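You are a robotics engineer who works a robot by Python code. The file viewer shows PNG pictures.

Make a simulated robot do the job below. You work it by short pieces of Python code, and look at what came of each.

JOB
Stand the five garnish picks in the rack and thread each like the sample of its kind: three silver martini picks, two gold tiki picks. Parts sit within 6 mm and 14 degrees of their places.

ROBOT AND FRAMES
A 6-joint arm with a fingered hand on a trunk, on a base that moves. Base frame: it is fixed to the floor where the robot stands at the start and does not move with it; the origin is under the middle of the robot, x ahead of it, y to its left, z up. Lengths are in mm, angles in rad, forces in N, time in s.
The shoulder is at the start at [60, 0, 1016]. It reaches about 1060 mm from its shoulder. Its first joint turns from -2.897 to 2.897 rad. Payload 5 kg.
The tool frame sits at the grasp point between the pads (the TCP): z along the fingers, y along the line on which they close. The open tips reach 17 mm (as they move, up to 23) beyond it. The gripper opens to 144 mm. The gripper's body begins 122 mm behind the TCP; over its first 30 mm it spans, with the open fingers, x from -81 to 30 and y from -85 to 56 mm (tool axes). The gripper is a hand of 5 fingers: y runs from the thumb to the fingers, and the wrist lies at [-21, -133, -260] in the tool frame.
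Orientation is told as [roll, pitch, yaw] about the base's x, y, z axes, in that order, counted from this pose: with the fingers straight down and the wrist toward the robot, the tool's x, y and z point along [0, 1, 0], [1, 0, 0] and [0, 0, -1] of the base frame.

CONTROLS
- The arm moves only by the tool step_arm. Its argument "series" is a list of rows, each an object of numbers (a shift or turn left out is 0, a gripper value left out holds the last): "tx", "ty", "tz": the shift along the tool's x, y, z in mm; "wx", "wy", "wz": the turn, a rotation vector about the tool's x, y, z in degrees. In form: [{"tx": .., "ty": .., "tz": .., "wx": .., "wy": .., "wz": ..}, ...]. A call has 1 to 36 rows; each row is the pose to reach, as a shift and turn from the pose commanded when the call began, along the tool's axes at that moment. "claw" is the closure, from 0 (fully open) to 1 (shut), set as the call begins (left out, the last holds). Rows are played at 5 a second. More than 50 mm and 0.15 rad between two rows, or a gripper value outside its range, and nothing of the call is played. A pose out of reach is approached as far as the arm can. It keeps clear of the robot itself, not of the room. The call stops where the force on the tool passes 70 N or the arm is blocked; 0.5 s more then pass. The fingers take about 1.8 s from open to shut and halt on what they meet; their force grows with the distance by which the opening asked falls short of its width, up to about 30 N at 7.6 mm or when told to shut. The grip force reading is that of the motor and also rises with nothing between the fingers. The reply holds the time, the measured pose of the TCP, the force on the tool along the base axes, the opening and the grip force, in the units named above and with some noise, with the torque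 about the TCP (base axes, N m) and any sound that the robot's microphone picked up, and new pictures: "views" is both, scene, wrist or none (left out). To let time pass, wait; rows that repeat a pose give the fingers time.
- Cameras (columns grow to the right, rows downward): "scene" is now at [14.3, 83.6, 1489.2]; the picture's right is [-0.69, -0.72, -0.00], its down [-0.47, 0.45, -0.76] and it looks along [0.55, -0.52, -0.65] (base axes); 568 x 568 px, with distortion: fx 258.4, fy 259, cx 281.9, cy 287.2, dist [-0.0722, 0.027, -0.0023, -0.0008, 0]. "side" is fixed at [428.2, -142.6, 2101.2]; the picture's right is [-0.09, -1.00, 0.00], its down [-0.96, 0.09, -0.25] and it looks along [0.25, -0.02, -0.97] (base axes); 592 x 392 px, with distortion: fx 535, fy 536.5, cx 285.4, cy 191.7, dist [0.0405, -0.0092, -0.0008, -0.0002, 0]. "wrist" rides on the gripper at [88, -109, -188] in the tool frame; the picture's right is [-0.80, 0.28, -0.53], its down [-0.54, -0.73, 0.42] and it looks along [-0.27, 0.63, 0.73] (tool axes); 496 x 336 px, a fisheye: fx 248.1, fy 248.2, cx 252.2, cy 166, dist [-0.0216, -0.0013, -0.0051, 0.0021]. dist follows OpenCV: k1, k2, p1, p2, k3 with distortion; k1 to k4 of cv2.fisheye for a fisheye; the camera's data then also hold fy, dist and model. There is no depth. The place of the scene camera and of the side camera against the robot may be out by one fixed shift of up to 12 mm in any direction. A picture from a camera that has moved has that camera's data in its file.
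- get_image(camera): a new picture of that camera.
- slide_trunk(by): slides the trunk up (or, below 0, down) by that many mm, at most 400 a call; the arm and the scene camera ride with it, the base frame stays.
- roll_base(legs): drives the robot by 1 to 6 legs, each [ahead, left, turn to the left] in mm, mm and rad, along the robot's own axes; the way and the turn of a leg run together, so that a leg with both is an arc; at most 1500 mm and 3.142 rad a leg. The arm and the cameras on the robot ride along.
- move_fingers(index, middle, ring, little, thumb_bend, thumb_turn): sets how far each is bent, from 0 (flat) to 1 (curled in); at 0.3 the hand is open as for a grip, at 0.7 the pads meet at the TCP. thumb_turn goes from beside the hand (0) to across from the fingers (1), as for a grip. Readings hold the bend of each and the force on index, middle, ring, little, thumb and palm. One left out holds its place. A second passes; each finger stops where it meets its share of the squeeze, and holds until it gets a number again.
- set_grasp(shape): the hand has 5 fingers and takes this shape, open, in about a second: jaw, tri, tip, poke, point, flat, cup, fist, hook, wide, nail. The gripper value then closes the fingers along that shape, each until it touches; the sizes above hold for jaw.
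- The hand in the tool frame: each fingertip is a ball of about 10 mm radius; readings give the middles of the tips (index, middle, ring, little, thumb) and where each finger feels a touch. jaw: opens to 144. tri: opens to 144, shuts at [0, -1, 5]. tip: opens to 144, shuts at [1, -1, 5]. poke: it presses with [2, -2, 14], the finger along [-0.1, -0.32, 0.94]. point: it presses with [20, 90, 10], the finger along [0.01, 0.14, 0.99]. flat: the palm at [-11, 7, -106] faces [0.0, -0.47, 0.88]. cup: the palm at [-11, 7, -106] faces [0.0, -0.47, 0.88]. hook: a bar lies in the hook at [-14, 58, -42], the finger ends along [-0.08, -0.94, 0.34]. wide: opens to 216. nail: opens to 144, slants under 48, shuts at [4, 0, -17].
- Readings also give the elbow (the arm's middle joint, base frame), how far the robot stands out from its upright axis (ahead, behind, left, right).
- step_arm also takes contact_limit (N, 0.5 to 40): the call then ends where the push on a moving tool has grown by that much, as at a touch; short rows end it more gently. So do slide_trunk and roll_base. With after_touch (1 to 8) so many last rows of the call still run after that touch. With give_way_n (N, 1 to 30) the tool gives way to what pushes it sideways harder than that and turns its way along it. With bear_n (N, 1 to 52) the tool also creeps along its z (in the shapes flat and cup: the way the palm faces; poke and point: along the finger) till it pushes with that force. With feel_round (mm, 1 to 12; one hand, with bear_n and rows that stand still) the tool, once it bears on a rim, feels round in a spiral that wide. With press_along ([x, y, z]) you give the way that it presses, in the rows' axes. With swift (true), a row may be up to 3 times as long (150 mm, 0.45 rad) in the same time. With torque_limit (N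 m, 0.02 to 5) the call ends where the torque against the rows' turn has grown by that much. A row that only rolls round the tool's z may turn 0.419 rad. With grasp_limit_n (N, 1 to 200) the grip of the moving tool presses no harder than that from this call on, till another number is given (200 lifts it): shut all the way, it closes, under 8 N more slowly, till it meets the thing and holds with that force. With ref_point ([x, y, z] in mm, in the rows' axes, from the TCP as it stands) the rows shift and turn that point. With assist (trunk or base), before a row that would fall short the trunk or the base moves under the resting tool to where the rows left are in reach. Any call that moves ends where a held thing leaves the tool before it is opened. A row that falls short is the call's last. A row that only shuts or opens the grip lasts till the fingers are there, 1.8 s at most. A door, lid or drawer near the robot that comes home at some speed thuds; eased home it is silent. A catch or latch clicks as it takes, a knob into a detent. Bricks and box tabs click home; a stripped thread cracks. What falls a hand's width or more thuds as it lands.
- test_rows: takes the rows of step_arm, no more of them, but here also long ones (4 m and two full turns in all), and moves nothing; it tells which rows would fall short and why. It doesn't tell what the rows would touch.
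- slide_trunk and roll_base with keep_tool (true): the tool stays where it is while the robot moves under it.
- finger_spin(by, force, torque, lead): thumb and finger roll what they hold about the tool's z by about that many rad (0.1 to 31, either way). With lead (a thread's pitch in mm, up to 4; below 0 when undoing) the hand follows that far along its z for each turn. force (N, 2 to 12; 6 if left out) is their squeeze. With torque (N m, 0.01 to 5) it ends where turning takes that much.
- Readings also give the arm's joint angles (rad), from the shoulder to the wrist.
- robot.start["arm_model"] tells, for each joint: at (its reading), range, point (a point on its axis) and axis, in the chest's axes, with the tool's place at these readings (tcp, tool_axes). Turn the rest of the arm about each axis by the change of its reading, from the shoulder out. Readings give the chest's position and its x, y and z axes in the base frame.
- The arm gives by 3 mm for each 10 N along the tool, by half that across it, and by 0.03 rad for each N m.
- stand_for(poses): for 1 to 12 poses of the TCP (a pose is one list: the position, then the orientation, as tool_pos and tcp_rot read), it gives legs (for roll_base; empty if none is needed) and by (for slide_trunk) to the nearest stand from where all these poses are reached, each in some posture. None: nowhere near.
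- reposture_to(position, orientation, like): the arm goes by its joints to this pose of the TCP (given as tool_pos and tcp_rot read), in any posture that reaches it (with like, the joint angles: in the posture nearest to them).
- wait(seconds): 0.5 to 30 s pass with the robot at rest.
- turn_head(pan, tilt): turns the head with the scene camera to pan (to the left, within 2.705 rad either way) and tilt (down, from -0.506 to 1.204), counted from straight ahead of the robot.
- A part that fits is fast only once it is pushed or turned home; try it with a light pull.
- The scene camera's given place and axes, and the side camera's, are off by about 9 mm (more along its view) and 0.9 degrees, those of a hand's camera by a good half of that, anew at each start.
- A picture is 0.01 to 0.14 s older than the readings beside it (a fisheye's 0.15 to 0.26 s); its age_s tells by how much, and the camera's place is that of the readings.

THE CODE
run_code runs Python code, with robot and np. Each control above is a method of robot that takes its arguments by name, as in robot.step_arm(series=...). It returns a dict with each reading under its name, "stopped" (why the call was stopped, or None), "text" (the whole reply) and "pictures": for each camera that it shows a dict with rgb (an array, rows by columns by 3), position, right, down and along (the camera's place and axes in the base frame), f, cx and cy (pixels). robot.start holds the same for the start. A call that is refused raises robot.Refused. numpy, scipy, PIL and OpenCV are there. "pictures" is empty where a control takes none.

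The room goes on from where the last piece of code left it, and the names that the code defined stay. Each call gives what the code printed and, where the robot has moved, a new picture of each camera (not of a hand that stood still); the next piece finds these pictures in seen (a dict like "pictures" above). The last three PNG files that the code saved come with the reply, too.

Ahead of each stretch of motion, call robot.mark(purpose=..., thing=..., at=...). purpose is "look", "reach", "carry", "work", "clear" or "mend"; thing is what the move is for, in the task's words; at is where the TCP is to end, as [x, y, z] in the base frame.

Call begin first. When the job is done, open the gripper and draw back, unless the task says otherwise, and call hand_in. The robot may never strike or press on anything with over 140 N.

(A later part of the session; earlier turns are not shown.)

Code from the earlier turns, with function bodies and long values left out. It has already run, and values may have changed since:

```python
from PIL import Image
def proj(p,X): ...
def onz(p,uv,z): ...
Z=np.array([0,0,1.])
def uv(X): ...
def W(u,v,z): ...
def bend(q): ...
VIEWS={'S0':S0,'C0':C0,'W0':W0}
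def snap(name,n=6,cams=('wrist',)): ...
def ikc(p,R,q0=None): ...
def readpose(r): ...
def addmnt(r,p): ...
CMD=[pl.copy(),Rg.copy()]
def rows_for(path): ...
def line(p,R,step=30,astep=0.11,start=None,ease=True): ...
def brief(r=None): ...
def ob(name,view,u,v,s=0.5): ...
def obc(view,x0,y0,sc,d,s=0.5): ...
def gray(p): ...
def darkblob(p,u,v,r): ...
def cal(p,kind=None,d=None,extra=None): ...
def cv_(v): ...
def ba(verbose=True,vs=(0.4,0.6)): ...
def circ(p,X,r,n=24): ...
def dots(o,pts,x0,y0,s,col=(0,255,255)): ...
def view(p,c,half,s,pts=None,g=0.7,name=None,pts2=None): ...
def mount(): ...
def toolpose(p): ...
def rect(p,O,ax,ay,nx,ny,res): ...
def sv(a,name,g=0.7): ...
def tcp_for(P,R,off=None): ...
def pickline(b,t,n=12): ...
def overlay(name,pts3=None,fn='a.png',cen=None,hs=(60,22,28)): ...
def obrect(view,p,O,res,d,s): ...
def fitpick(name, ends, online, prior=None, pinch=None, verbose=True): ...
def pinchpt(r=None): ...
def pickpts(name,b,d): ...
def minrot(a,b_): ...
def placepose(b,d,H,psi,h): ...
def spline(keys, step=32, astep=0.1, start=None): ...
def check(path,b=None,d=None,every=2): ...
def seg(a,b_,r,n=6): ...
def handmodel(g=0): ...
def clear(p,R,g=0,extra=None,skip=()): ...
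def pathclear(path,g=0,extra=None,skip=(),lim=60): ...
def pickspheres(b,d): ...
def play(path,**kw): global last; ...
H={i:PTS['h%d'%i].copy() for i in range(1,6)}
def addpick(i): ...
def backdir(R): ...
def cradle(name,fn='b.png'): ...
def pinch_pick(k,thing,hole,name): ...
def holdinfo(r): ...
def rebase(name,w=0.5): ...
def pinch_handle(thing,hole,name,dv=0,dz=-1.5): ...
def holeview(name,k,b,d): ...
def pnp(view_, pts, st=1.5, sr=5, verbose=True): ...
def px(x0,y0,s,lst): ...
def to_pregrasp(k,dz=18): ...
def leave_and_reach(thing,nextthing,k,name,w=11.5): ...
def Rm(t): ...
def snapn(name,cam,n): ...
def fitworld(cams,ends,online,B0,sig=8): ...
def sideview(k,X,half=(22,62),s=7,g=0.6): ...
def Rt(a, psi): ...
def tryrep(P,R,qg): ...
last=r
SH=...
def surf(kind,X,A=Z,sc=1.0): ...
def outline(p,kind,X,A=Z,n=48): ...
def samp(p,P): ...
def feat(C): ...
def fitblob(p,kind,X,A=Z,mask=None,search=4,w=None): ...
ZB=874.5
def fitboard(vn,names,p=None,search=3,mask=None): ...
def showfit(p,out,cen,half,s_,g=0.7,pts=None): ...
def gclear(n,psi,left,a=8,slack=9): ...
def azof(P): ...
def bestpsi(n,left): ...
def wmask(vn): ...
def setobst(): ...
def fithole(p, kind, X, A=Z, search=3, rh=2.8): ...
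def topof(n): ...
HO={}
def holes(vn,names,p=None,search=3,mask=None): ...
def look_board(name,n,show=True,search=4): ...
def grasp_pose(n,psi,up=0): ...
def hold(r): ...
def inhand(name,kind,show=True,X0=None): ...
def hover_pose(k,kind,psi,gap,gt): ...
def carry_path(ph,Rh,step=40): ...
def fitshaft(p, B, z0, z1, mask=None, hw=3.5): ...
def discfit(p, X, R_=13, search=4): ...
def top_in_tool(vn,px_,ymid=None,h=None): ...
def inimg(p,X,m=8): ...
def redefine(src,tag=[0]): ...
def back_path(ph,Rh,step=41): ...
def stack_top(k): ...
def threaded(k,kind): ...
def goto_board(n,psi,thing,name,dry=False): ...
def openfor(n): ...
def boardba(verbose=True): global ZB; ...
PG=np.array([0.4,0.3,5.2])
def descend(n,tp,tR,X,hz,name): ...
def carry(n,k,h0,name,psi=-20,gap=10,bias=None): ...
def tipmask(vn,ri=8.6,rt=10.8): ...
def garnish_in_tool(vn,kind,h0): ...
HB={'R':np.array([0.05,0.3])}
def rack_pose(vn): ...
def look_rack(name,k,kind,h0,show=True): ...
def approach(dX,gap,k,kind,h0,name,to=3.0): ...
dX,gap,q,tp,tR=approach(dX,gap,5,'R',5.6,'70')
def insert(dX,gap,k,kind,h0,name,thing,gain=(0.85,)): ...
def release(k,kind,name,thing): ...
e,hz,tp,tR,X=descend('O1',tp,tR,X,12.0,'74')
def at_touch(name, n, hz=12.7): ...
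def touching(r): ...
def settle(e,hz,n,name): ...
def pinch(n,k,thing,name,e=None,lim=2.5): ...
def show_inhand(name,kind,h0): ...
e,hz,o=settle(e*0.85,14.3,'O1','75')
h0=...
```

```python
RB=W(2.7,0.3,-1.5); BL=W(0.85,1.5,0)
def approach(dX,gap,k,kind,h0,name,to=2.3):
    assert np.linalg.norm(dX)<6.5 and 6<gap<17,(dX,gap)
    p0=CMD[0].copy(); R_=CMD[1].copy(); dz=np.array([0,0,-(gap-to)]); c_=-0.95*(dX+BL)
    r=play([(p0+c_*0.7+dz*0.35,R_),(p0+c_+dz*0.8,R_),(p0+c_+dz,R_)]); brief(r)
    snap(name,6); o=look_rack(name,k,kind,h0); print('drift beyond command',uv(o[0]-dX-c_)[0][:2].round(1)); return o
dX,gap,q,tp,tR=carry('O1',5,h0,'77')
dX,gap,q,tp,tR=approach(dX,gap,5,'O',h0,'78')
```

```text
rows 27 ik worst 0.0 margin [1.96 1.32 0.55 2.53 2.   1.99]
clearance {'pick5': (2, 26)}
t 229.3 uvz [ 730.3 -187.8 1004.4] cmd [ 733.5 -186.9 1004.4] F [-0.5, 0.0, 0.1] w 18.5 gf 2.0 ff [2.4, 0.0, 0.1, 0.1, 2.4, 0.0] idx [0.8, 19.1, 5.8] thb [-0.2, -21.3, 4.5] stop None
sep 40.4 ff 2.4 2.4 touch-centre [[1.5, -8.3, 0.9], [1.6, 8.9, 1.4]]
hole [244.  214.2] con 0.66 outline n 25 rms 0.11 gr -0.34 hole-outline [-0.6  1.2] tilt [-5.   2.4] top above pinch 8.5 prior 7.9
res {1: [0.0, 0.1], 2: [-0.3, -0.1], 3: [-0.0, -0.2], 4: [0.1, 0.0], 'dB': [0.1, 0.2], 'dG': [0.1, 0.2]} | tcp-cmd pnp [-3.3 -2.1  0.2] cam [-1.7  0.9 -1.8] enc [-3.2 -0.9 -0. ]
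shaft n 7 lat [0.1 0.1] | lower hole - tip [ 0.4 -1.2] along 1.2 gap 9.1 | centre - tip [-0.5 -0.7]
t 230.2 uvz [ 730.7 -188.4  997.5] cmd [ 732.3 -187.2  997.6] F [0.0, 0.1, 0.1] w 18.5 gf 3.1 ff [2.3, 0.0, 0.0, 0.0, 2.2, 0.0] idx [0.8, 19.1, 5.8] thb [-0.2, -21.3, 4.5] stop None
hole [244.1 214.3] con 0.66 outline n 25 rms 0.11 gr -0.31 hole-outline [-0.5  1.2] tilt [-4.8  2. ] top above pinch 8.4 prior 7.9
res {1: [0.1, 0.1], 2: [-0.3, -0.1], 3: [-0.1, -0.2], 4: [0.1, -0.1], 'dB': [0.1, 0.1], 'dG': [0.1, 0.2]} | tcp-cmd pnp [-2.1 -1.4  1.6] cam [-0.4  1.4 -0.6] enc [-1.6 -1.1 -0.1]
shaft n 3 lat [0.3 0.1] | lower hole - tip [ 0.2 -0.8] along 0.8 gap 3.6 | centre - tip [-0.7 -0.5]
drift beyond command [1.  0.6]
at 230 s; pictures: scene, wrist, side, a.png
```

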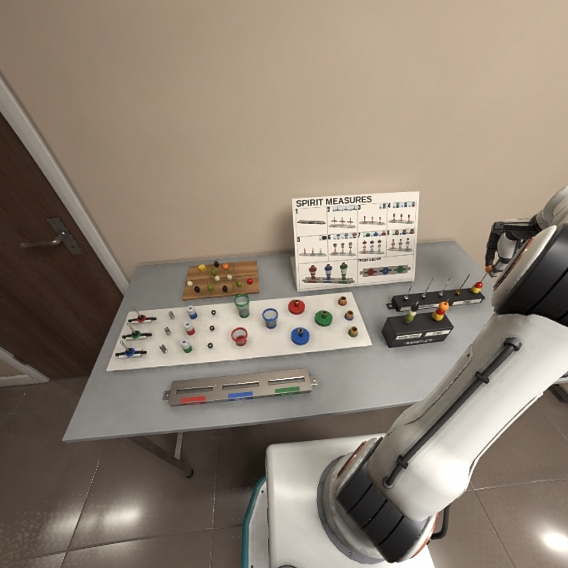

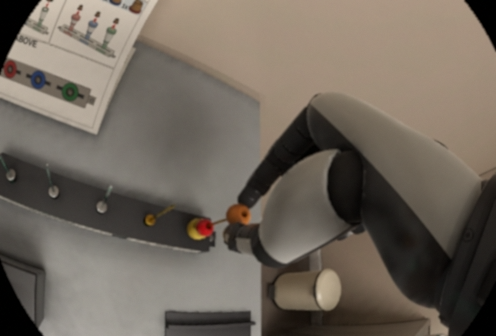

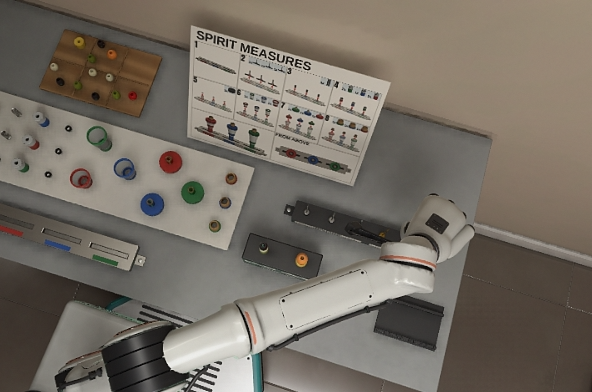

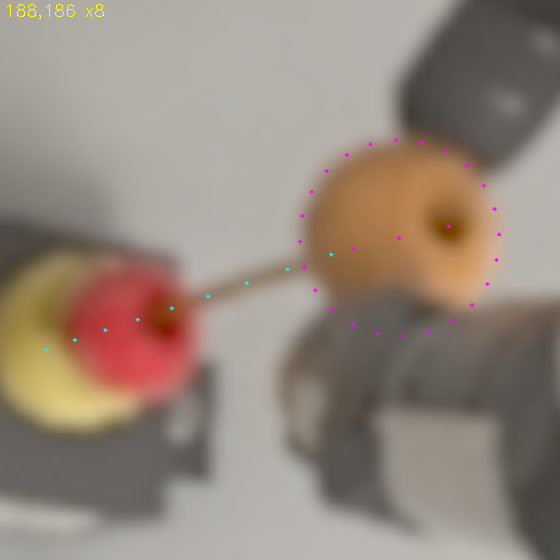

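```python
if insert(dX,gap,5,'O',h0,'79','first orange ball',gain=(0.6,)): release(5,'O','80','first orange ball')
```

```text
t 232.8 uvz [ 730.7 -186.7  956.2] cmd [ 732.2 -186.7  957. ] F [-0.6, -0.1, 0.8] w 18.5 gf 2.2 ff [2.4, 0.0, 0.0, 0.0, 2.2, 0.0] idx [0.8, 19.1, 5.8] thb [-0.2, -21.3, 4.5] stop None
sep 40.4 ff 2.4 2.2 touch-centre [[1.8, -7.4, 1.3], [1.6, 9.3, 1.4]]
descent 40.7 tcp-cmd pnp [-2.1 -1.5  1.7] ok True
t 234.2 uvz [ 730.9 -185.9  956.9] cmd [ 732.2 -186.7  957. ] F [-0.6, 0.0, 0.9] w 28.3 gf 0.1 ff [0.1, 0.0, 0.0, 0.0, 0.1, 0.0] idx [0.7, 24.9, 5.7] thb [0.2, -27.4, 4.7] stop None
at 234 s; pictures: scene, wrist, side, a.png
```

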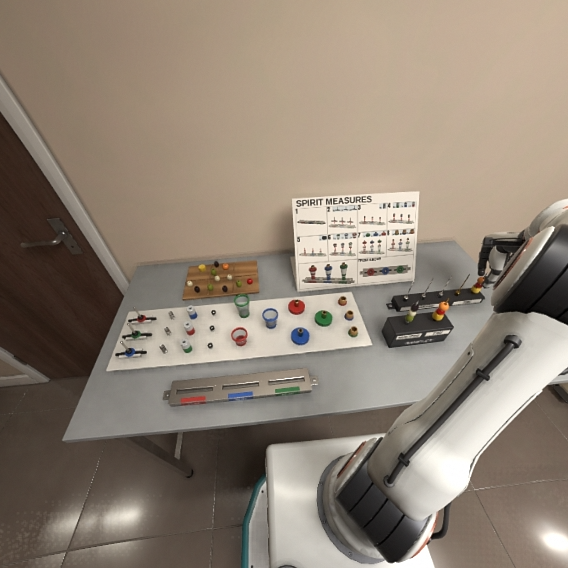

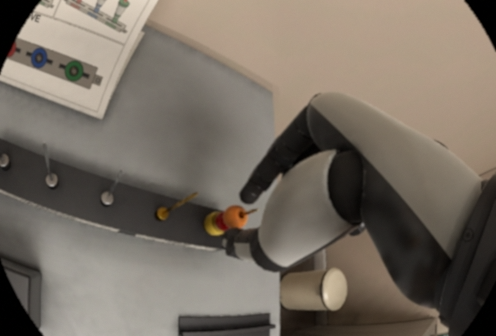

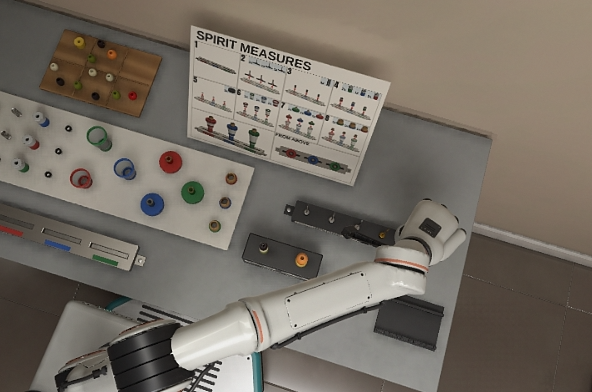

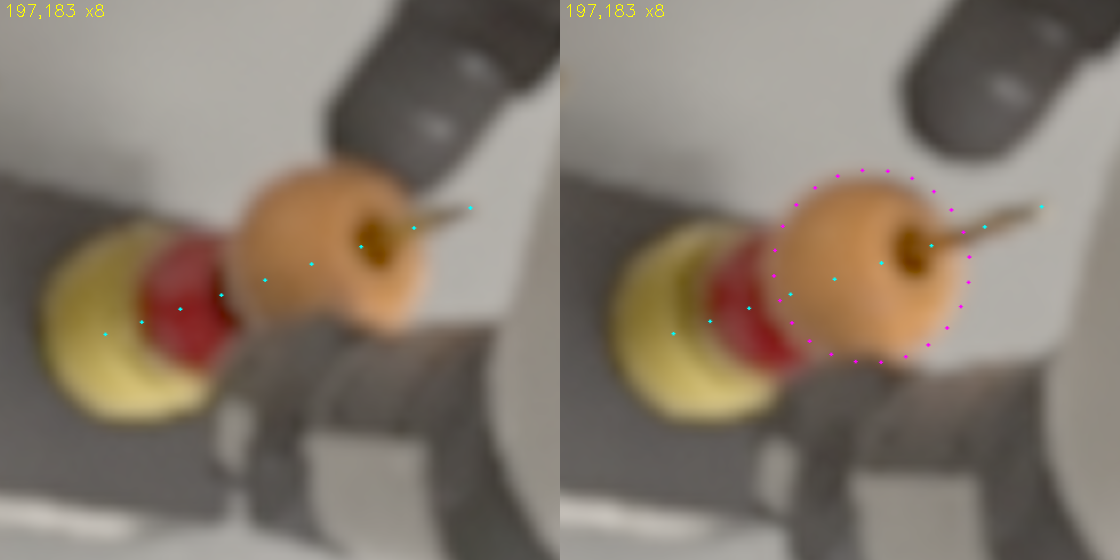

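```python
ZTOUCH=887.2
def descend(n,tp,tR,X,name,bl=np.zeros(3)):
    sh=(X-tR@PG-tp)*[1,1,0]; dz=ZTOUCH-CMD[0][2]; assert np.linalg.norm(sh)<7 and -45<dz<-20,(sh,dz)
    p0=CMD[0].copy(); R_=CMD[1].copy(); lat=sh-bl
    path=[(p0+lat*0.6+[0,0,-6],R_),(p0+lat+[0,0,dz*0.5],R_),(p0+lat+[0,0,dz+8],R_),(p0+lat+[0,0,dz+3],R_),(p0+lat+[0,0,dz+0.8],R_),(p0+lat+[0,0,dz],R_)]
    r=play(path); brief(r); print('touch',r.get('touch')); snap(name,5)
    hz=12.7 if touching(r)>0.35 else 13.3
    e,o=at_touch(name,n,hz); print('lat cmd',uv(lat)[0][:2].round(1))
    return e,hz,o
def fetch(n,psi,k,thing,name):
    q,tp,tR,X=goto_board(n,psi,thing,name+'a')
    e,hz,o=descend(n,tp,tR,X,name+'b'); kind=n[0]; h0=2*SH[kind][1]-hz
    et=CMD[1].T@e
    if o['con']<0.3 or np.linalg.norm(e)>3.2 or touching(last)>6: print('CHECK FIRST'); return None
    if np.linalg.norm(e)>1.4 or (hz>13 and kind in 'RW'):
        e,hz,o=settle(e,hz,n,name+'s'); h0=2*SH[kind][1]-hz
        if np.linalg.norm(e)>1.9: print('CHECK FIRST'); return None
    if not pinch(n,k,thing,name+'c'): return None
    show_inhand(name+'c',kind,h0); return h0
h0=fetch('Y1',20,4,'second pineapple piece','81')
```

```text
rows 28 ik worst 0.0 margin [1.97 1.28 0.54 2.27 1.96 1.98]
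clearance {'pick5': (14, 0)}
t 240.5 uvz [962.6 722.  925.2] cmd [963.3 722.3 923.3] F [0.2, -0.9, -1.0] w 28.7 gf 0.0 ff [0.0, 0.0, 0.0, 0.0, 0.1, 0.1] idx [0.0, 25.7, 6.0] thb [-2.0, -28.4, 5.5] stop None
n 6 res rms 0.21 target [-0.2, -0.0] | tcp-cmd: pnp [ 1.8 -0.7  2.3] cam [2.2 1.4 2.7] enc [-0.8 -0.3  1.9] | in tool [ 7.6 -1.2 45.1]
t 242.2 uvz [962.5 724.8 888.4] cmd [961.4 723.2 887.2] F [-0.4, -1.0, 2.0] w 30.0 gf 0.2 ff [2.4, 0.0, 0.0, 0.1, 0.1, 0.1] idx [0.0, 25.7, 6.0] thb [0.3, -27.7, 4.1] stop None
touch [[3.9, 28.7, 17.3], None, None, None, None]
hole [243.7 216.4] con 0.6 garnish-pinch uv [-0.7 -1.6] tool [-1.2 -1.2]
lat cmd [-2.   0.9]
t 243.9 uvz [960.6 721.6 889.2] cmd [960.8 722.  886.8] F [0.9, 1.3, 2.5] w 30.1 gf 0.1 ff [1.8, 0.0, 0.1, 0.0, 0.8, 0.0] idx [1.0, 24.9, 5.7] thb [-0.2, -25.6, 4.0] stop None
touch [[5.1, 26.5, 17.4], None, None, None, [5.7, -30.4, 18.2]]
hole [243.7 214.6] con 0.59 garnish-pinch uv [ 0.6 -0.4] tool [-0.6  0.4]
t 244.6 uvz [960.9 721.3 888.8] cmd [960.8 722.  886.8] F [0.4, 0.7, 2.3] w 26.4 gf 2.6 ff [2.2, 0.1, 0.1, 0.1, 0.4, 0.0] idx [-0.1, 22.0, 4.9] thb [-0.1, -21.4, 4.1] stop None
sep 43.4 ff 2.2 0.4 touch-centre [[3.5, -0.7, 10.6], [2.6, 10.8, 1.2]]
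NO GRIP
at 245 s; pictures: scene, wrist, side, a.png
```

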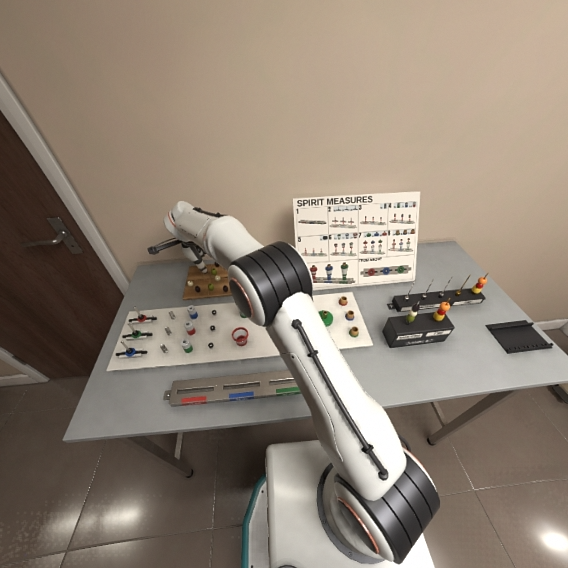

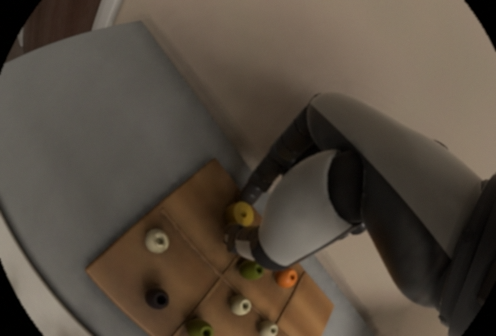

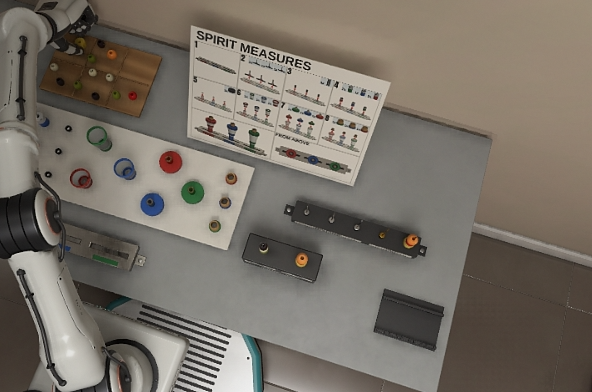

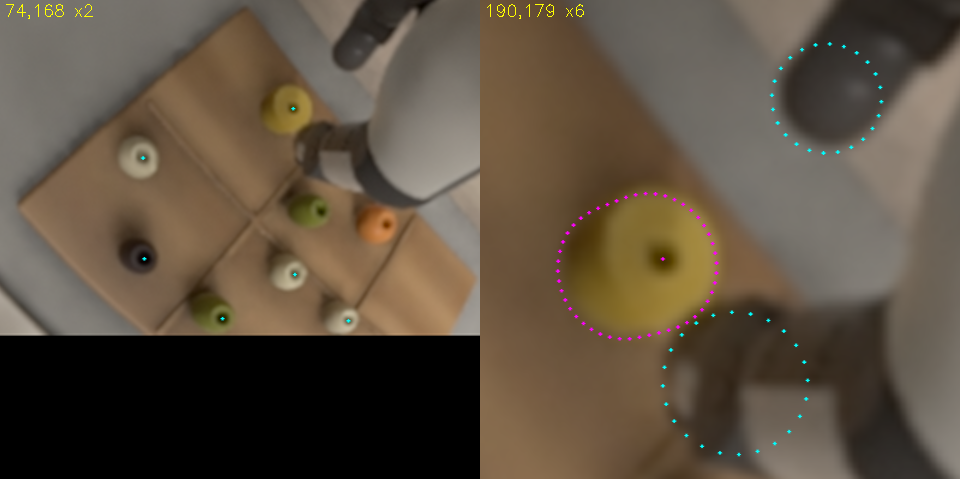

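```python
R_=CMD[1].copy(); pp=(CMD[0]+[0,0,1.6],R_)
r=play([pp]*3); brief(r); hold(r)
def lift(k,thing,name):
    R_=CMD[1].copy(); robot.mark(purpose='carry',thing=thing,at=[float(x) for x in H[k]+[0,0,60]])
    p1=CMD[0].copy(); r=play([(p1+[0,0,z],R_) for z in (3,9,17,22)]); brief(r); hold(r); ff=r['finger forces']
    snap(name,4); return min(ff[0],ff[4])>0.8
def gripped(r):
    ft=np.array(r['fingertips']); tc=r.get('touch'); ff=r['finger forces']
    return bool(tc and tc[0] and tc[4] and min(ff[0],ff[4])>1.0 and (np.array(tc[0])-ft[0])[1]<-2 and (np.array(tc[4])-ft[4])[1]>2)
if gripped(r):
    if lift(4,'second pineapple piece','81d'): h0=2*SH['Y'][1]-13.2; show_inhand('81d','Y',h0)
```

```text
t 245.7 uvz [960.7 721.3 889.4] cmd [960.8 722.  888.4] F [0.1, 0.2, 0.4] w 22.4 gf 3.0 ff [1.5, 0.1, 0.0, 0.1, 1.4, 0.0] idx [1.6, 19.0, 5.1] thb [0.5, -20.7, 4.3] stop None
sep 39.7 ff 1.5 1.4 touch-centre [[-2.8, -6.7, 0.8], [1.6, 8.9, 0.5]]
t 247.0 uvz [961.5 721.  910.9] cmd [960.8 722.  910.4] F [0.4, 0.7, -0.8] w 23.7 gf 2.0 ff [1.9, 0.0, 0.0, 0.0, 2.0, 0.1] idx [0.8, 21.0, 5.5] thb [0.5, -20.7, 4.3] stop None
sep 41.7 ff 1.9 2.0 touch-centre [[-1.5, -9.0, 0.1], [1.7, 9.7, 0.4]]
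hole [243.2 214.9] con 0.61 outline n 19 rms 0.15 gr -0.36 hole-outline [-0.2  1.5] tilt [-5.6 -3.5] top above pinch 4.5 prior 4.3
centre in tool [0.8 1.2 9.3]
at 247 s; pictures: scene, wrist, side, a.png
```

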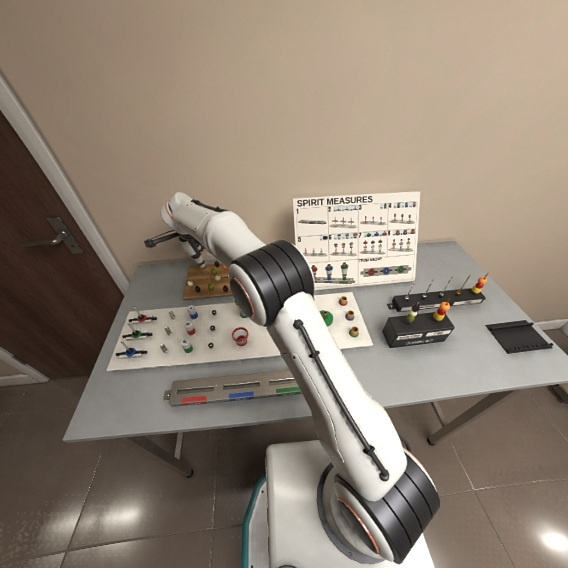

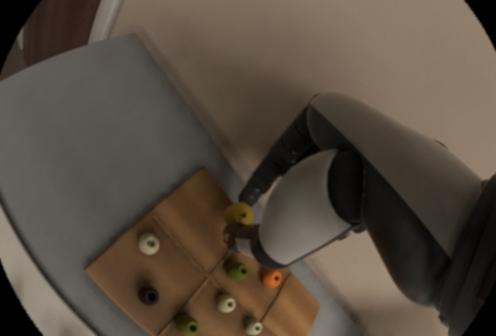

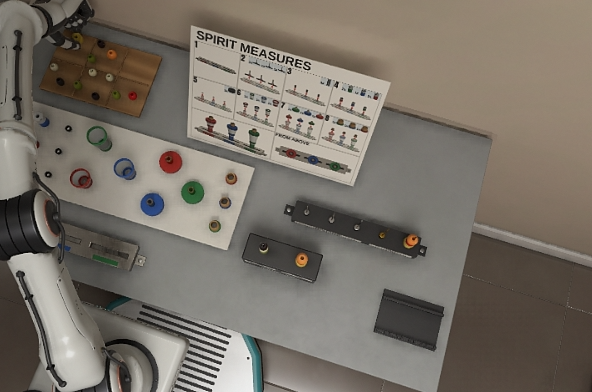

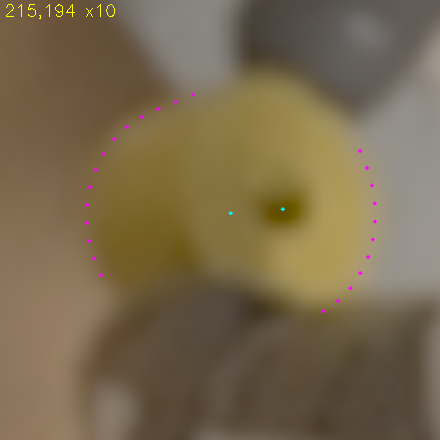

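```python
HB.update({'Y':np.array([0,0.5]),'O':np.array([-0.2,0.4]),'W':np.array([0,0.3]),'G':np.array([0,0.3]),'K':np.array([0,0.3])}); BL=W(0.9,1.1,0)
dX,gap,q,tp,tR=carry('Y1',4,h0,'82')
dX,gap,q,tp,tR=approach(dX,gap,4,'Y',h0,'83')
```

```text
rows 25 ik worst 0.0 margin [2.03 1.31 0.55 2.25 1.99 2.09]
clearance {'pick4': (1, 24)}
t 253.0 uvz [ 733.7 -127.9 1006.4] cmd [ 732.6 -127.2 1004.9] F [-0.1, -0.6, -1.0] w 23.8 gf 2.4 ff [1.7, 0.1, 0.0, 0.0, 1.7, 0.0] idx [0.7, 19.5, 5.2] thb [0.5, -20.7, 4.3] stop None
sep 40.2 ff 1.7 1.7 touch-centre [[-1.5, -7.4, 0.6], [2.0, 10.0, 0.7]]
hole [243.2 214.7] con 0.7 outline n 25 rms 0.17 gr -0.58 hole-outline [-0.6  1.1] tilt [-3.4  3.1] top above pinch 5.3 prior 4.3
res {1: [0.1, -0.0], 2: [-0.3, -0.1], 3: [0.1, -0.2], 4: [0.1, 0.1], 'dR': [0.3, 0.2], 'dB': [-0.2, 0.0], 'dG': [-0.3, 0.0]} | tcp-cmd pnp [-0.7 -3.3  0.6] cam [-0.4 -0.1 -1.2] enc [ 1.  -0.7  1.5]
shaft n 18 lat [0.1 0.1] | lower hole - tip [ 2.8 -3.8] along 4.7 gap 10.0 | centre - tip [ 2.3 -3.3]
t 253.9 uvz [ 730.6 -123.1  997.5] cmd [ 729.1 -124.6  997.2] F [1.3, 0.5, 0.7] w 23.8 gf 2.8 ff [1.7, 0.0, 0.0, 0.0, 1.6, 0.1] idx [0.7, 19.5, 5.2] thb [0.5, -20.7, 4.3] stop None
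hole [243.2 214.8] con 0.7 outline n 24 rms 0.19 gr -0.57 hole-outline [-0.5  1.1] tilt [-3.2  2.6] top above pinch 5.1 prior 4.3
res {1: [0.1, 0.1], 2: [-0.3, -0.0], 3: [0.1, -0.2], 4: [0.1, 0.1], 'dR': [0.3, 0.1], 'dB': [-0.2, -0.0], 'dG': [-0.2, 0.0]} | tcp-cmd pnp [-0.3 -1.5  1.9] cam [0.7 0.4 0.2] enc [1.5 1.5 0.3]
shaft n 16 lat [0.1 0.1] | lower hole - tip [-0.5  0.6] along -0.8 gap 3.4 | centre - tip [-1.  1.]
drift beyond command [0.2 1.8]
at 254 s; pictures: scene, wrist, side, a.png
```

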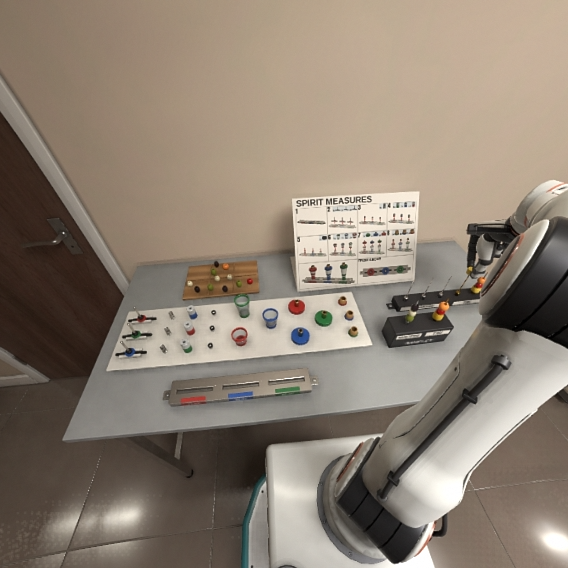

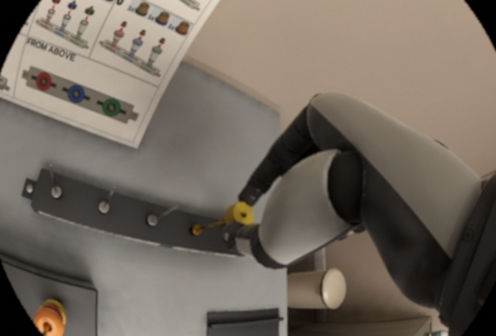

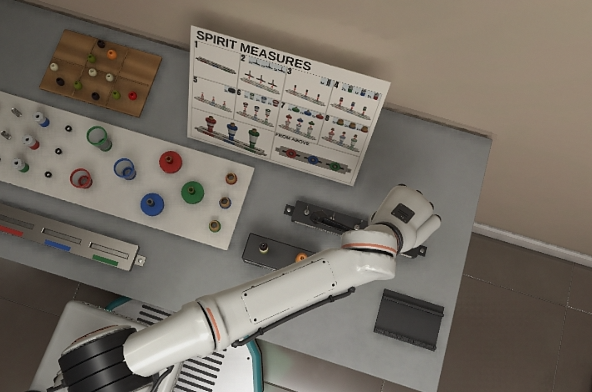

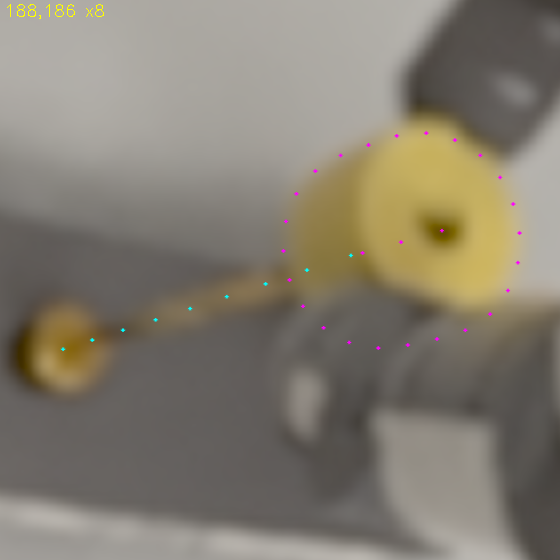

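```python
def deepclear(k):
    o=clear(np.r_[CMD[0][:2],942],CMD[1],15,skip=('pick%d'%k,'stack%d'%k)); o={a:round(b_) for a,b_ in o.items() if b_<45}; print('clear at depth',o); return min(o.values())
assert deepclear(4)>8
if insert(dX,gap,4,'Y',h0,'84','second pineapple piece',gain=(0.7,)): release(4,'Y','85','second pineapple piece')
```

```text
clear at depth {'pick3': 28, 'pick5': 20, 'stack5': 36, 'rack': 37}
t 256.8 uvz [ 727.7 -123.4  945.5] cmd [ 729.4 -125.   946.6] F [-0.1, -0.1, -0.1] w 23.8 gf 2.2 ff [1.8, 0.0, 0.1, 0.0, 1.7, 0.0] idx [0.7, 19.5, 5.2] thb [0.5, -20.7, 4.3] stop None
sep 40.2 ff 1.8 1.7 touch-centre [[-1.0, -7.8, 0.3], [1.6, 9.9, 1.1]]
descent 50.6 tcp-cmd pnp [-1.7 -0.6  3.7] ok True
t 258.1 uvz [ 727.9 -124.6  947.4] cmd [ 729.4 -125.   946.6] F [0.3, -0.1, -0.1] w 32.6 gf 0.0 ff [0.0, 0.0, 0.0, 0.1, 0.1, 0.0] idx [-0.9, 25.9, 6.3] thb [-0.3, -27.4, 4.5] stop None
at 258 s; pictures: scene, wrist, side, a.png
```

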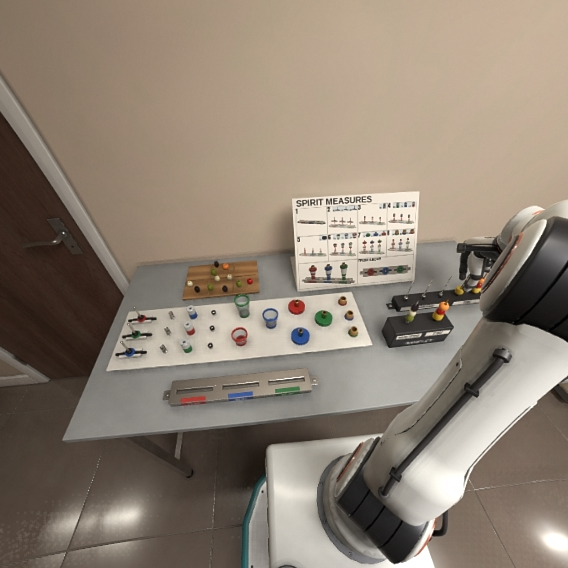

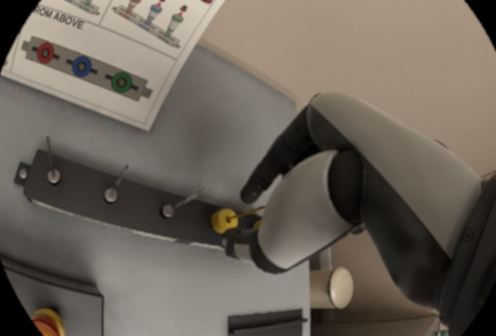

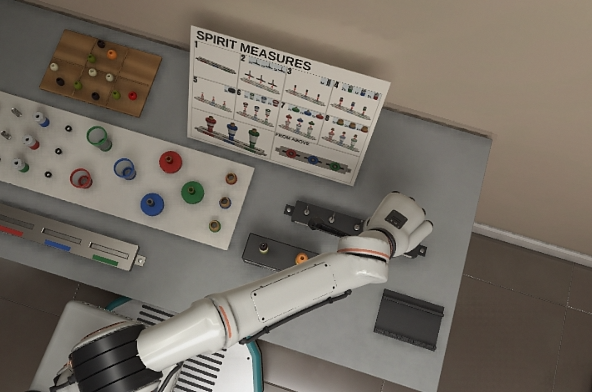

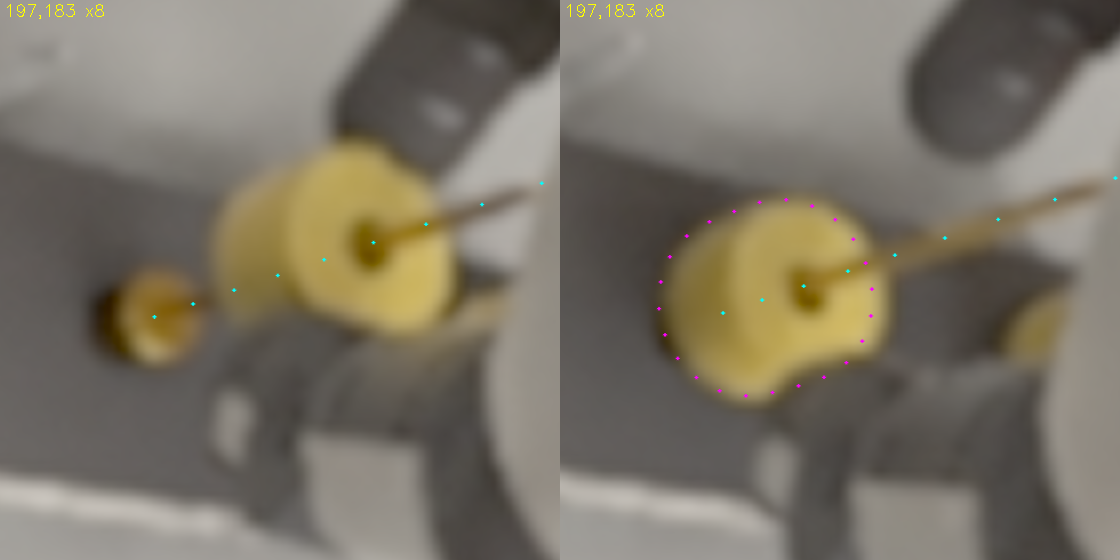

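```python
def openfor(n): return 1-(28 if n[0] in 'OY' else 27)/144
ZTOUCH=887.6
def pinch(n,k,thing,name,e=None,lim=2.6):
    R_=CMD[1].copy(); ff=last['finger forces']; load=ff[0]+ff[4]; up=np.clip((load-0.8)*0.55,0,1.6); pp=(CMD[0]+[0,0,up],R_)
    r=play([pp]*(1 if up==0 else 4),claw=1-(2*SH[n[0]][0]-8.5)/144,grasp_limit_n=lim); brief(r); hold(r)
    if not gripped(r):
        r=play([(CMD[0]+[0,0,1.0 if r['wrist_force'][2]>0.8 else 0],R_)]*3); brief(r); hold(r)
        if not gripped(r): print('NO GRIP'); return False
    return lift(k,thing,name)
def settle(e,hz,n,name):
    R_=CMD[1].copy(); ff=last['finger forces']; load=ff[0]+ff[4]
    dz=-0.9 if load<0.35 else np.clip((load-1.0)*0.4,0,1.0)
    pp=(CMD[0]+e*0.65*(np.linalg.norm(e)>1.0)+[0,0,dz],R_)
    r=play([pp]*2); brief(r); print('touch',r.get('touch')); snap(name,4)
    hz=12.7 if touching(r)>0.35 else 13.2
    e,o=at_touch(name,n,hz); return e,hz,o
def release(k,kind,name,thing,nxt):
    p0=CMD[0].copy(); R_=CMD[1].copy()
    robot.mark(purpose='clear',thing=thing,at=[float(x) for x in np.r_[p0[:2],1004]])
    r=play([(p0,R_)],claw=openfor(nxt),grasp_limit_n=200); brief(r); threaded(k,kind)
    snap(name,4); vn='W'+name; q,tp,tR,res=rack_pose(vn); Xg=np.r_[H[k][:2],stack_top(k)-SH[kind][1]]
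    a=view(q,(232,218),35,8,pts=proj(q,H[k]+np.outer(np.arange(10,100,10),Z)),pts2=outline(q,kind,Xg)[0][::2],g=0.55)
    Image.fromarray(np.hstack([np.array(Image.open('a.png'))[:,:,:3],a])).save('a.png')
h0=fetch('R2',10,4,'second cherry','86')
```

```text
rows 22 ik worst 0.0 margin [2.04 1.31 0.54 2.2  2.05 2.07]
clearance {'pick4': (12, 0)}
t 263.0 uvz [873.  547.4 923.6] cmd [874.3 545.9 922.6] F [0.4, -0.5, 1.2] w 27.2 gf 0.1 ff [0.0, 0.0, 0.0, 0.1, 0.0, 0.1] idx [0.1, 22.5, 6.2] thb [-0.4, -24.7, 3.9] stop None
n 11 res rms 0.26 target [-0.2, -0.1] | tcp-cmd: pnp [-0.2  1.5  1.6] cam [-0.3  2.5 -0. ] enc [-1.3  1.5  1. ] | in tool [ 4.8  0.4 43.8]
t 265.1 uvz [876.2 544.6 889.8] cmd [874.5 544.6 887.6] F [0.8, -0.6, 0.6] w 27.2 gf 0.1 ff [0.0, 0.1, 0.0, 0.1, 0.0, 0.1] idx [0.1, 22.5, 6.2] thb [-0.4, -24.7, 3.9] stop None
touch None
hole [242.8 217.6] con 0.52 garnish-pinch uv [-2.8 -1.2] tool [-0.7 -3. ]
lat cmd [ 0.2 -1.3]
t 265.6 uvz [874.2 544.4 889.4] cmd [872.7 543.8 886.7] F [0.5, -0.2, 0.1] w 27.1 gf 0.0 ff [0.2, 0.0, 0.0, 0.0, 0.1, 0.0] idx [0.1, 22.5, 6.2] thb [-0.4, -24.7, 3.9] stop None
touch None
hole [241.7 214.1] con 0.57 garnish-pinch uv [-0.9  1.7] tool [ 1.8 -0.6]
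CHECK FIRST
at 266 s; pictures: scene, wrist, side, a.png
```

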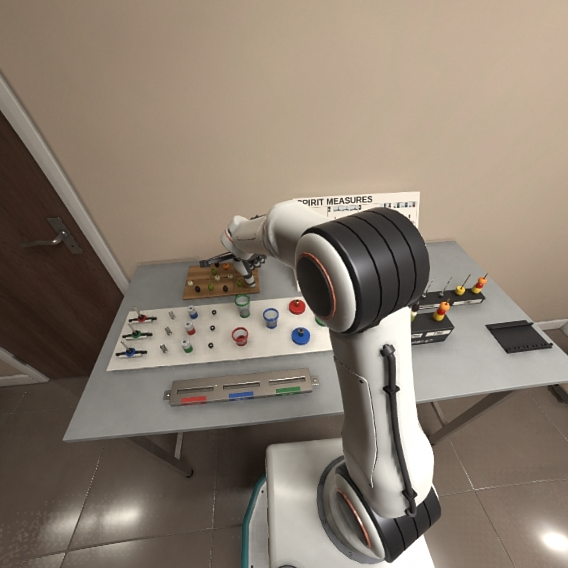

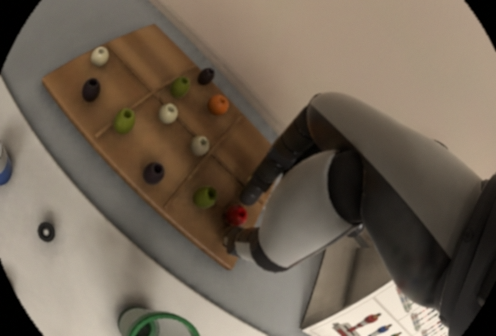

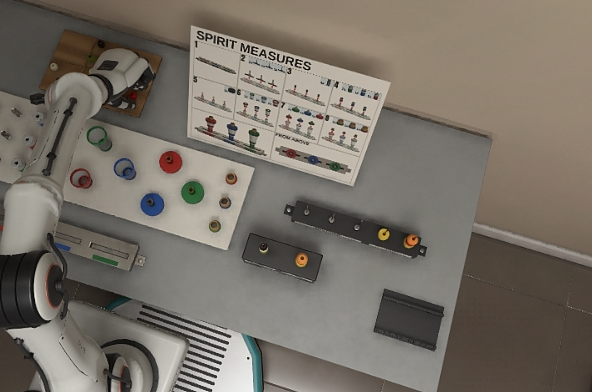

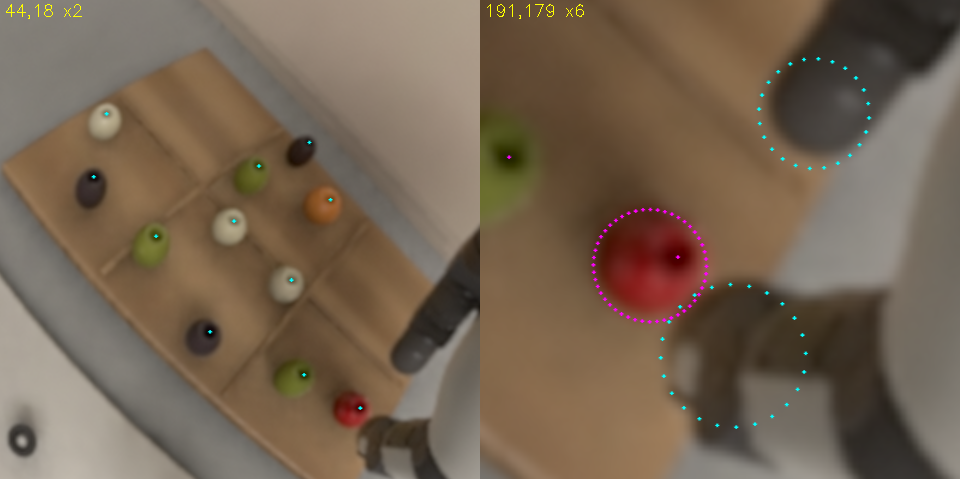

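```python
def board_now(name,n,show=True):
    q,tp,tR,X=look_board(name,n,show=show); e=(X-tp-tR@PG)*[1,1,0]; hz=(tp+tR@PG)[2]-ZB
    print('pinch above board',round(hz,1),'garnish-pinch uv',uv(e)[0][:2].round(1),'tool',(tR.T@e)[:2].round(1)); return e,hz
board_now('86b','R2',False); e,hz=board_now('86s','R2')
for nm in ('64','65','66','73','74','81a','86a','86b','86s'):
    vn='W'+nm; rd=VIEWS[vn]['read']; out=HO.get(vn)
    q_,tp_,tR_=pnp(vn,[(topof(k),o['uv'][0],o['uv'][1],0.35 if k[0]=='K' else 0.2) for k,o in out.items()],verbose=False); t0,R0=toolpose(VIEWS[vn]); rp,rR=readpose(rd)
    print(nm,len(out),'pnp-enc',uv(tp_-rp)[0].round(1),'cam-enc',uv(t0-rp)[0].round(1),rd['joint angles'])
```

```text
n 11 res rms 0.32 target [0.0, 0.5] | tcp-cmd: pnp [4.8 2.4 1.8] cam [3.1 2.6 2.9] enc [1.5 0.6 2.7] | in tool [ 0.8 -3.3  8.2]
pinch above board 12.1 garnish-pinch uv [-3.6 -0.6] tool [-0.  -3.6]
n 11 res rms 0.31 target [-0.0, 0.0] | tcp-cmd: pnp [ 3.2 -0.1  1.9] cam [2.4 0.8 1.5] enc [1.5 0.6 2.7] | in tool [ 3.2 -0.9  8. ]
pinch above board 12.3 garnish-pinch uv [-1.6  2.2] tool [ 2.4 -1.2]
64 14 pnp-enc [ 1.2 -0.1  1.5] cam-enc [ 0.8  0.4 -0.5] [-0.38, 0.618, 0.0, 1.285, -0.586, 0.757, 0.197]
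65 14 pnp-enc [ 0.9 -1.3  0.7] cam-enc [ 0.6 -0.7 -1.6] [-0.384, 0.653, 0.0, 1.312, -0.606, 0.693, 0.264]
66 14 pnp-enc [-0.4 -0.   0.6] cam-enc [-1.1  0.7 -0.8] [-0.384, 0.656, 0.0, 1.311, -0.606, 0.691, 0.264]
73 6 pnp-enc [ 1.9  0.7 -0.4] cam-enc [ 1.6  1.2 -0.4] [-0.548, 0.661, 0.0, 1.213, -0.218, 0.709, -0.361]
74 5 pnp-enc [ 2.3 -1.8  2.3] cam-enc [ 1.3 -0.8  0.1] [-0.546, 0.688, 0.0, 1.255, -0.201, 0.63, -0.337]
81a 6 pnp-enc [ 2.6 -0.4  0.4] cam-enc [3.  1.7 0.8] [-0.557, 0.778, 0.0, 1.018, -0.572, 0.88, 0.105]
86a 11 pnp-enc [1.1 0.  0.7] cam-enc [ 1.  1. -1.] [-0.408, 0.321, 0.0, 1.726, -0.661, 0.618, 0.386]
86b 11 pnp-enc [ 1.3  1.6 -1.3] cam-enc [-0.4  1.8 -0.2] [-0.401, 0.365, 0.0, 1.759, -0.705, 0.534, 0.478]
86s 11 pnp-enc [ 1.7 -0.7 -0.8] cam-enc [ 0.9  0.2 -1.2] [-0.401, 0.36, 0.0, 1.768, -0.709, 0.531, 0.485]
at 266 s; pictures: a.png
```

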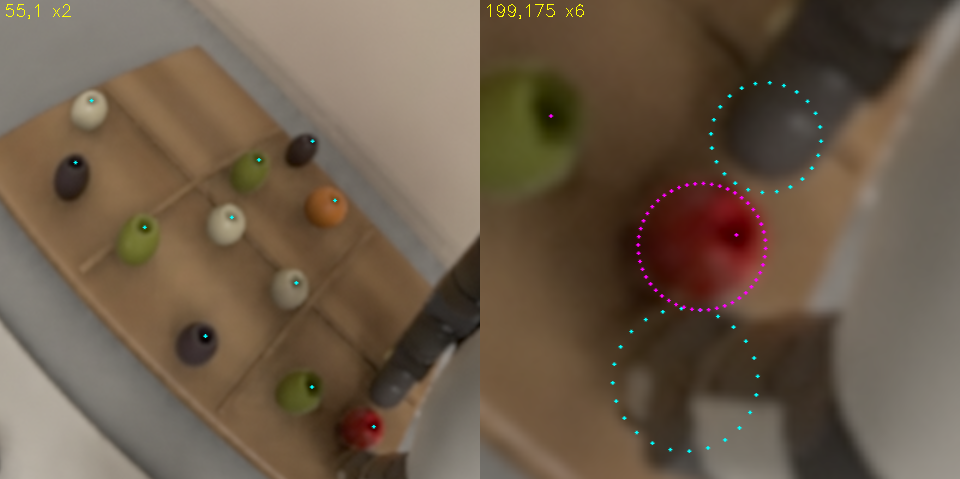

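```python
R_=CMD[1].copy(); r=play([(CMD[0]+W(-0.6,0.9,-0.9),R_)]*2); brief(r); print(r.get('touch')); snap('86t',4)
hz=12.7 if touching(r)>0.35 else 13.0
e,o=at_touch('86t','R2',hz); h0=2*SH['R'][1]-hz
if np.linalg.norm(e)<2.0:
    if pinch('R2',4,'second cherry','86c'): show_inhand('86c','R',h0)
```

```text
t 266.1 uvz [873.7 544.1 888.3] cmd [872.1 544.7 885.8] F [-0.2, -0.3, 2.9] w 27.2 gf 0.1 ff [2.6, 0.1, 0.0, 0.0, 0.1, 0.0] idx [0.1, 22.5, 6.2] thb [-0.4, -24.7, 3.9] stop None
[[4.8, 25.6, 17.7], None, None, None, None]
hole [242.  213.4] con 0.56 garnish-pinch uv [-0.4  2. ] tool [ 2.  -0.1]
at 266 s; pictures: scene, wrist, side
```

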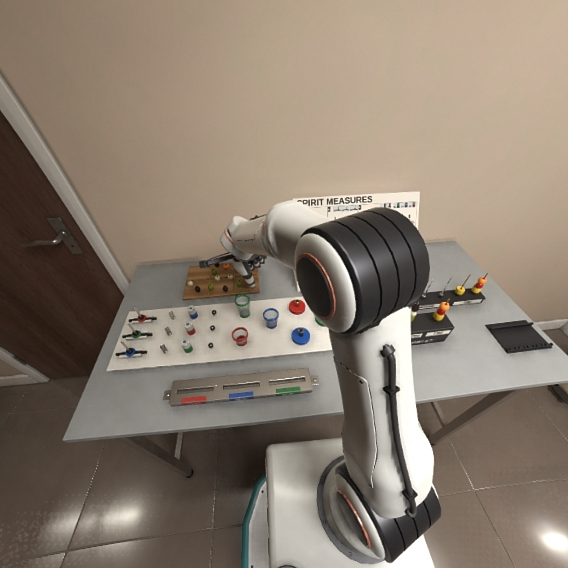

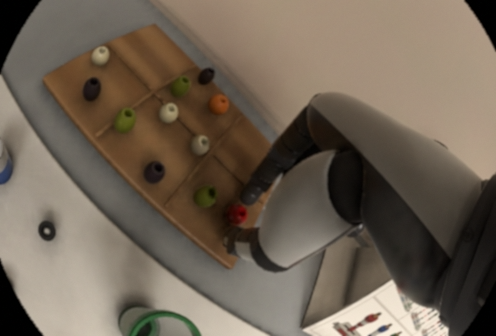

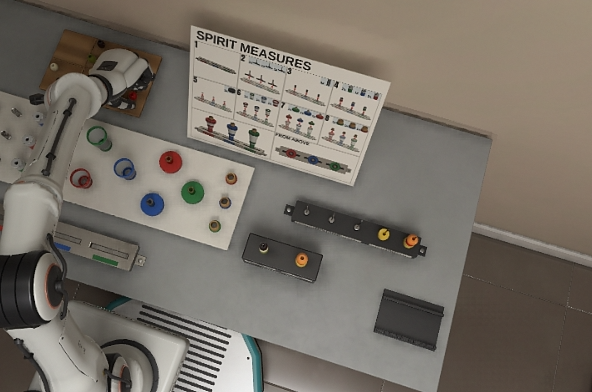

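```python
def pinch(n,k,thing,name,e=None,lim=2.6):
    R_=CMD[1].copy(); ff=last['finger forces']; load=ff[0]+ff[4]; up=np.clip((load-1.0)*0.45,0,1.4); pp=(CMD[0]+[0,0,up]+(0 if e is None else e),R_)
    r=play([pp]*(1 if up==0 and e is None else 4),claw=1-(2*SH[n[0]][0]-8.5)/144,grasp_limit_n=lim); brief(r); hold(r)
    if not gripped(r):
        r=play([(CMD[0]+[0,0,1.0 if r['wrist_force'][2]>0.8 else 0],R_)]*3); brief(r); hold(r)
        if not gripped(r): print('NO GRIP'); return False
    snap(name+'0',3); at_touch(name+'0',n,12.9)
    return lift(k,thing,name)
if pinch('R2',4,'second cherry','86c',e=W(-0.2,1.3,0)): h0=2*SH['R'][1]-12.9; show_inhand('86c','R',h0)
```

```text
t 267.3 uvz [872.8 545.2 887.8] cmd [871.9 546.  886.6] F [0.1, 0.1, 2.9] w 16.4 gf 2.5 ff [4.9, 0.0, 0.0, 0.1, 2.3, 0.0] idx [1.5, 18.5, 5.9] thb [-0.4, -19.1, 4.4] stop None
sep 37.7 ff 4.9 2.3 touch-centre [[2.6, -4.1, 7.4], [-0.3, 9.5, 1.8]]
hole [243.9 214.1] con 0.56 garnish-pinch uv [ 0.7 -0.2] tool [-0.3  0.6]
t 268.6 uvz [872.5 546.2 908.6] cmd [871.9 546.  908.6] F [-0.1, -0.4, 0.1] w 16.4 gf 2.7 ff [2.3, 0.0, 0.0, 0.0, 2.5, 0.1] idx [1.5, 18.5, 5.9] thb [-0.4, -19.1, 4.4] stop None
sep 37.7 ff 2.3 2.5 touch-centre [[1.7, -8.5, 1.1], [-0.1, 9.3, 1.6]]
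hole [244.1 214.1] con 0.59 outline n 18 rms 0.14 gr 0.14 hole-outline [0.5 0.3] tilt [ 1.6 -1.8] top above pinch 5.6 prior 5.3
centre in tool [0.8 0.8 8.8]
at 269 s; pictures: scene, wrist, side, a.png
```

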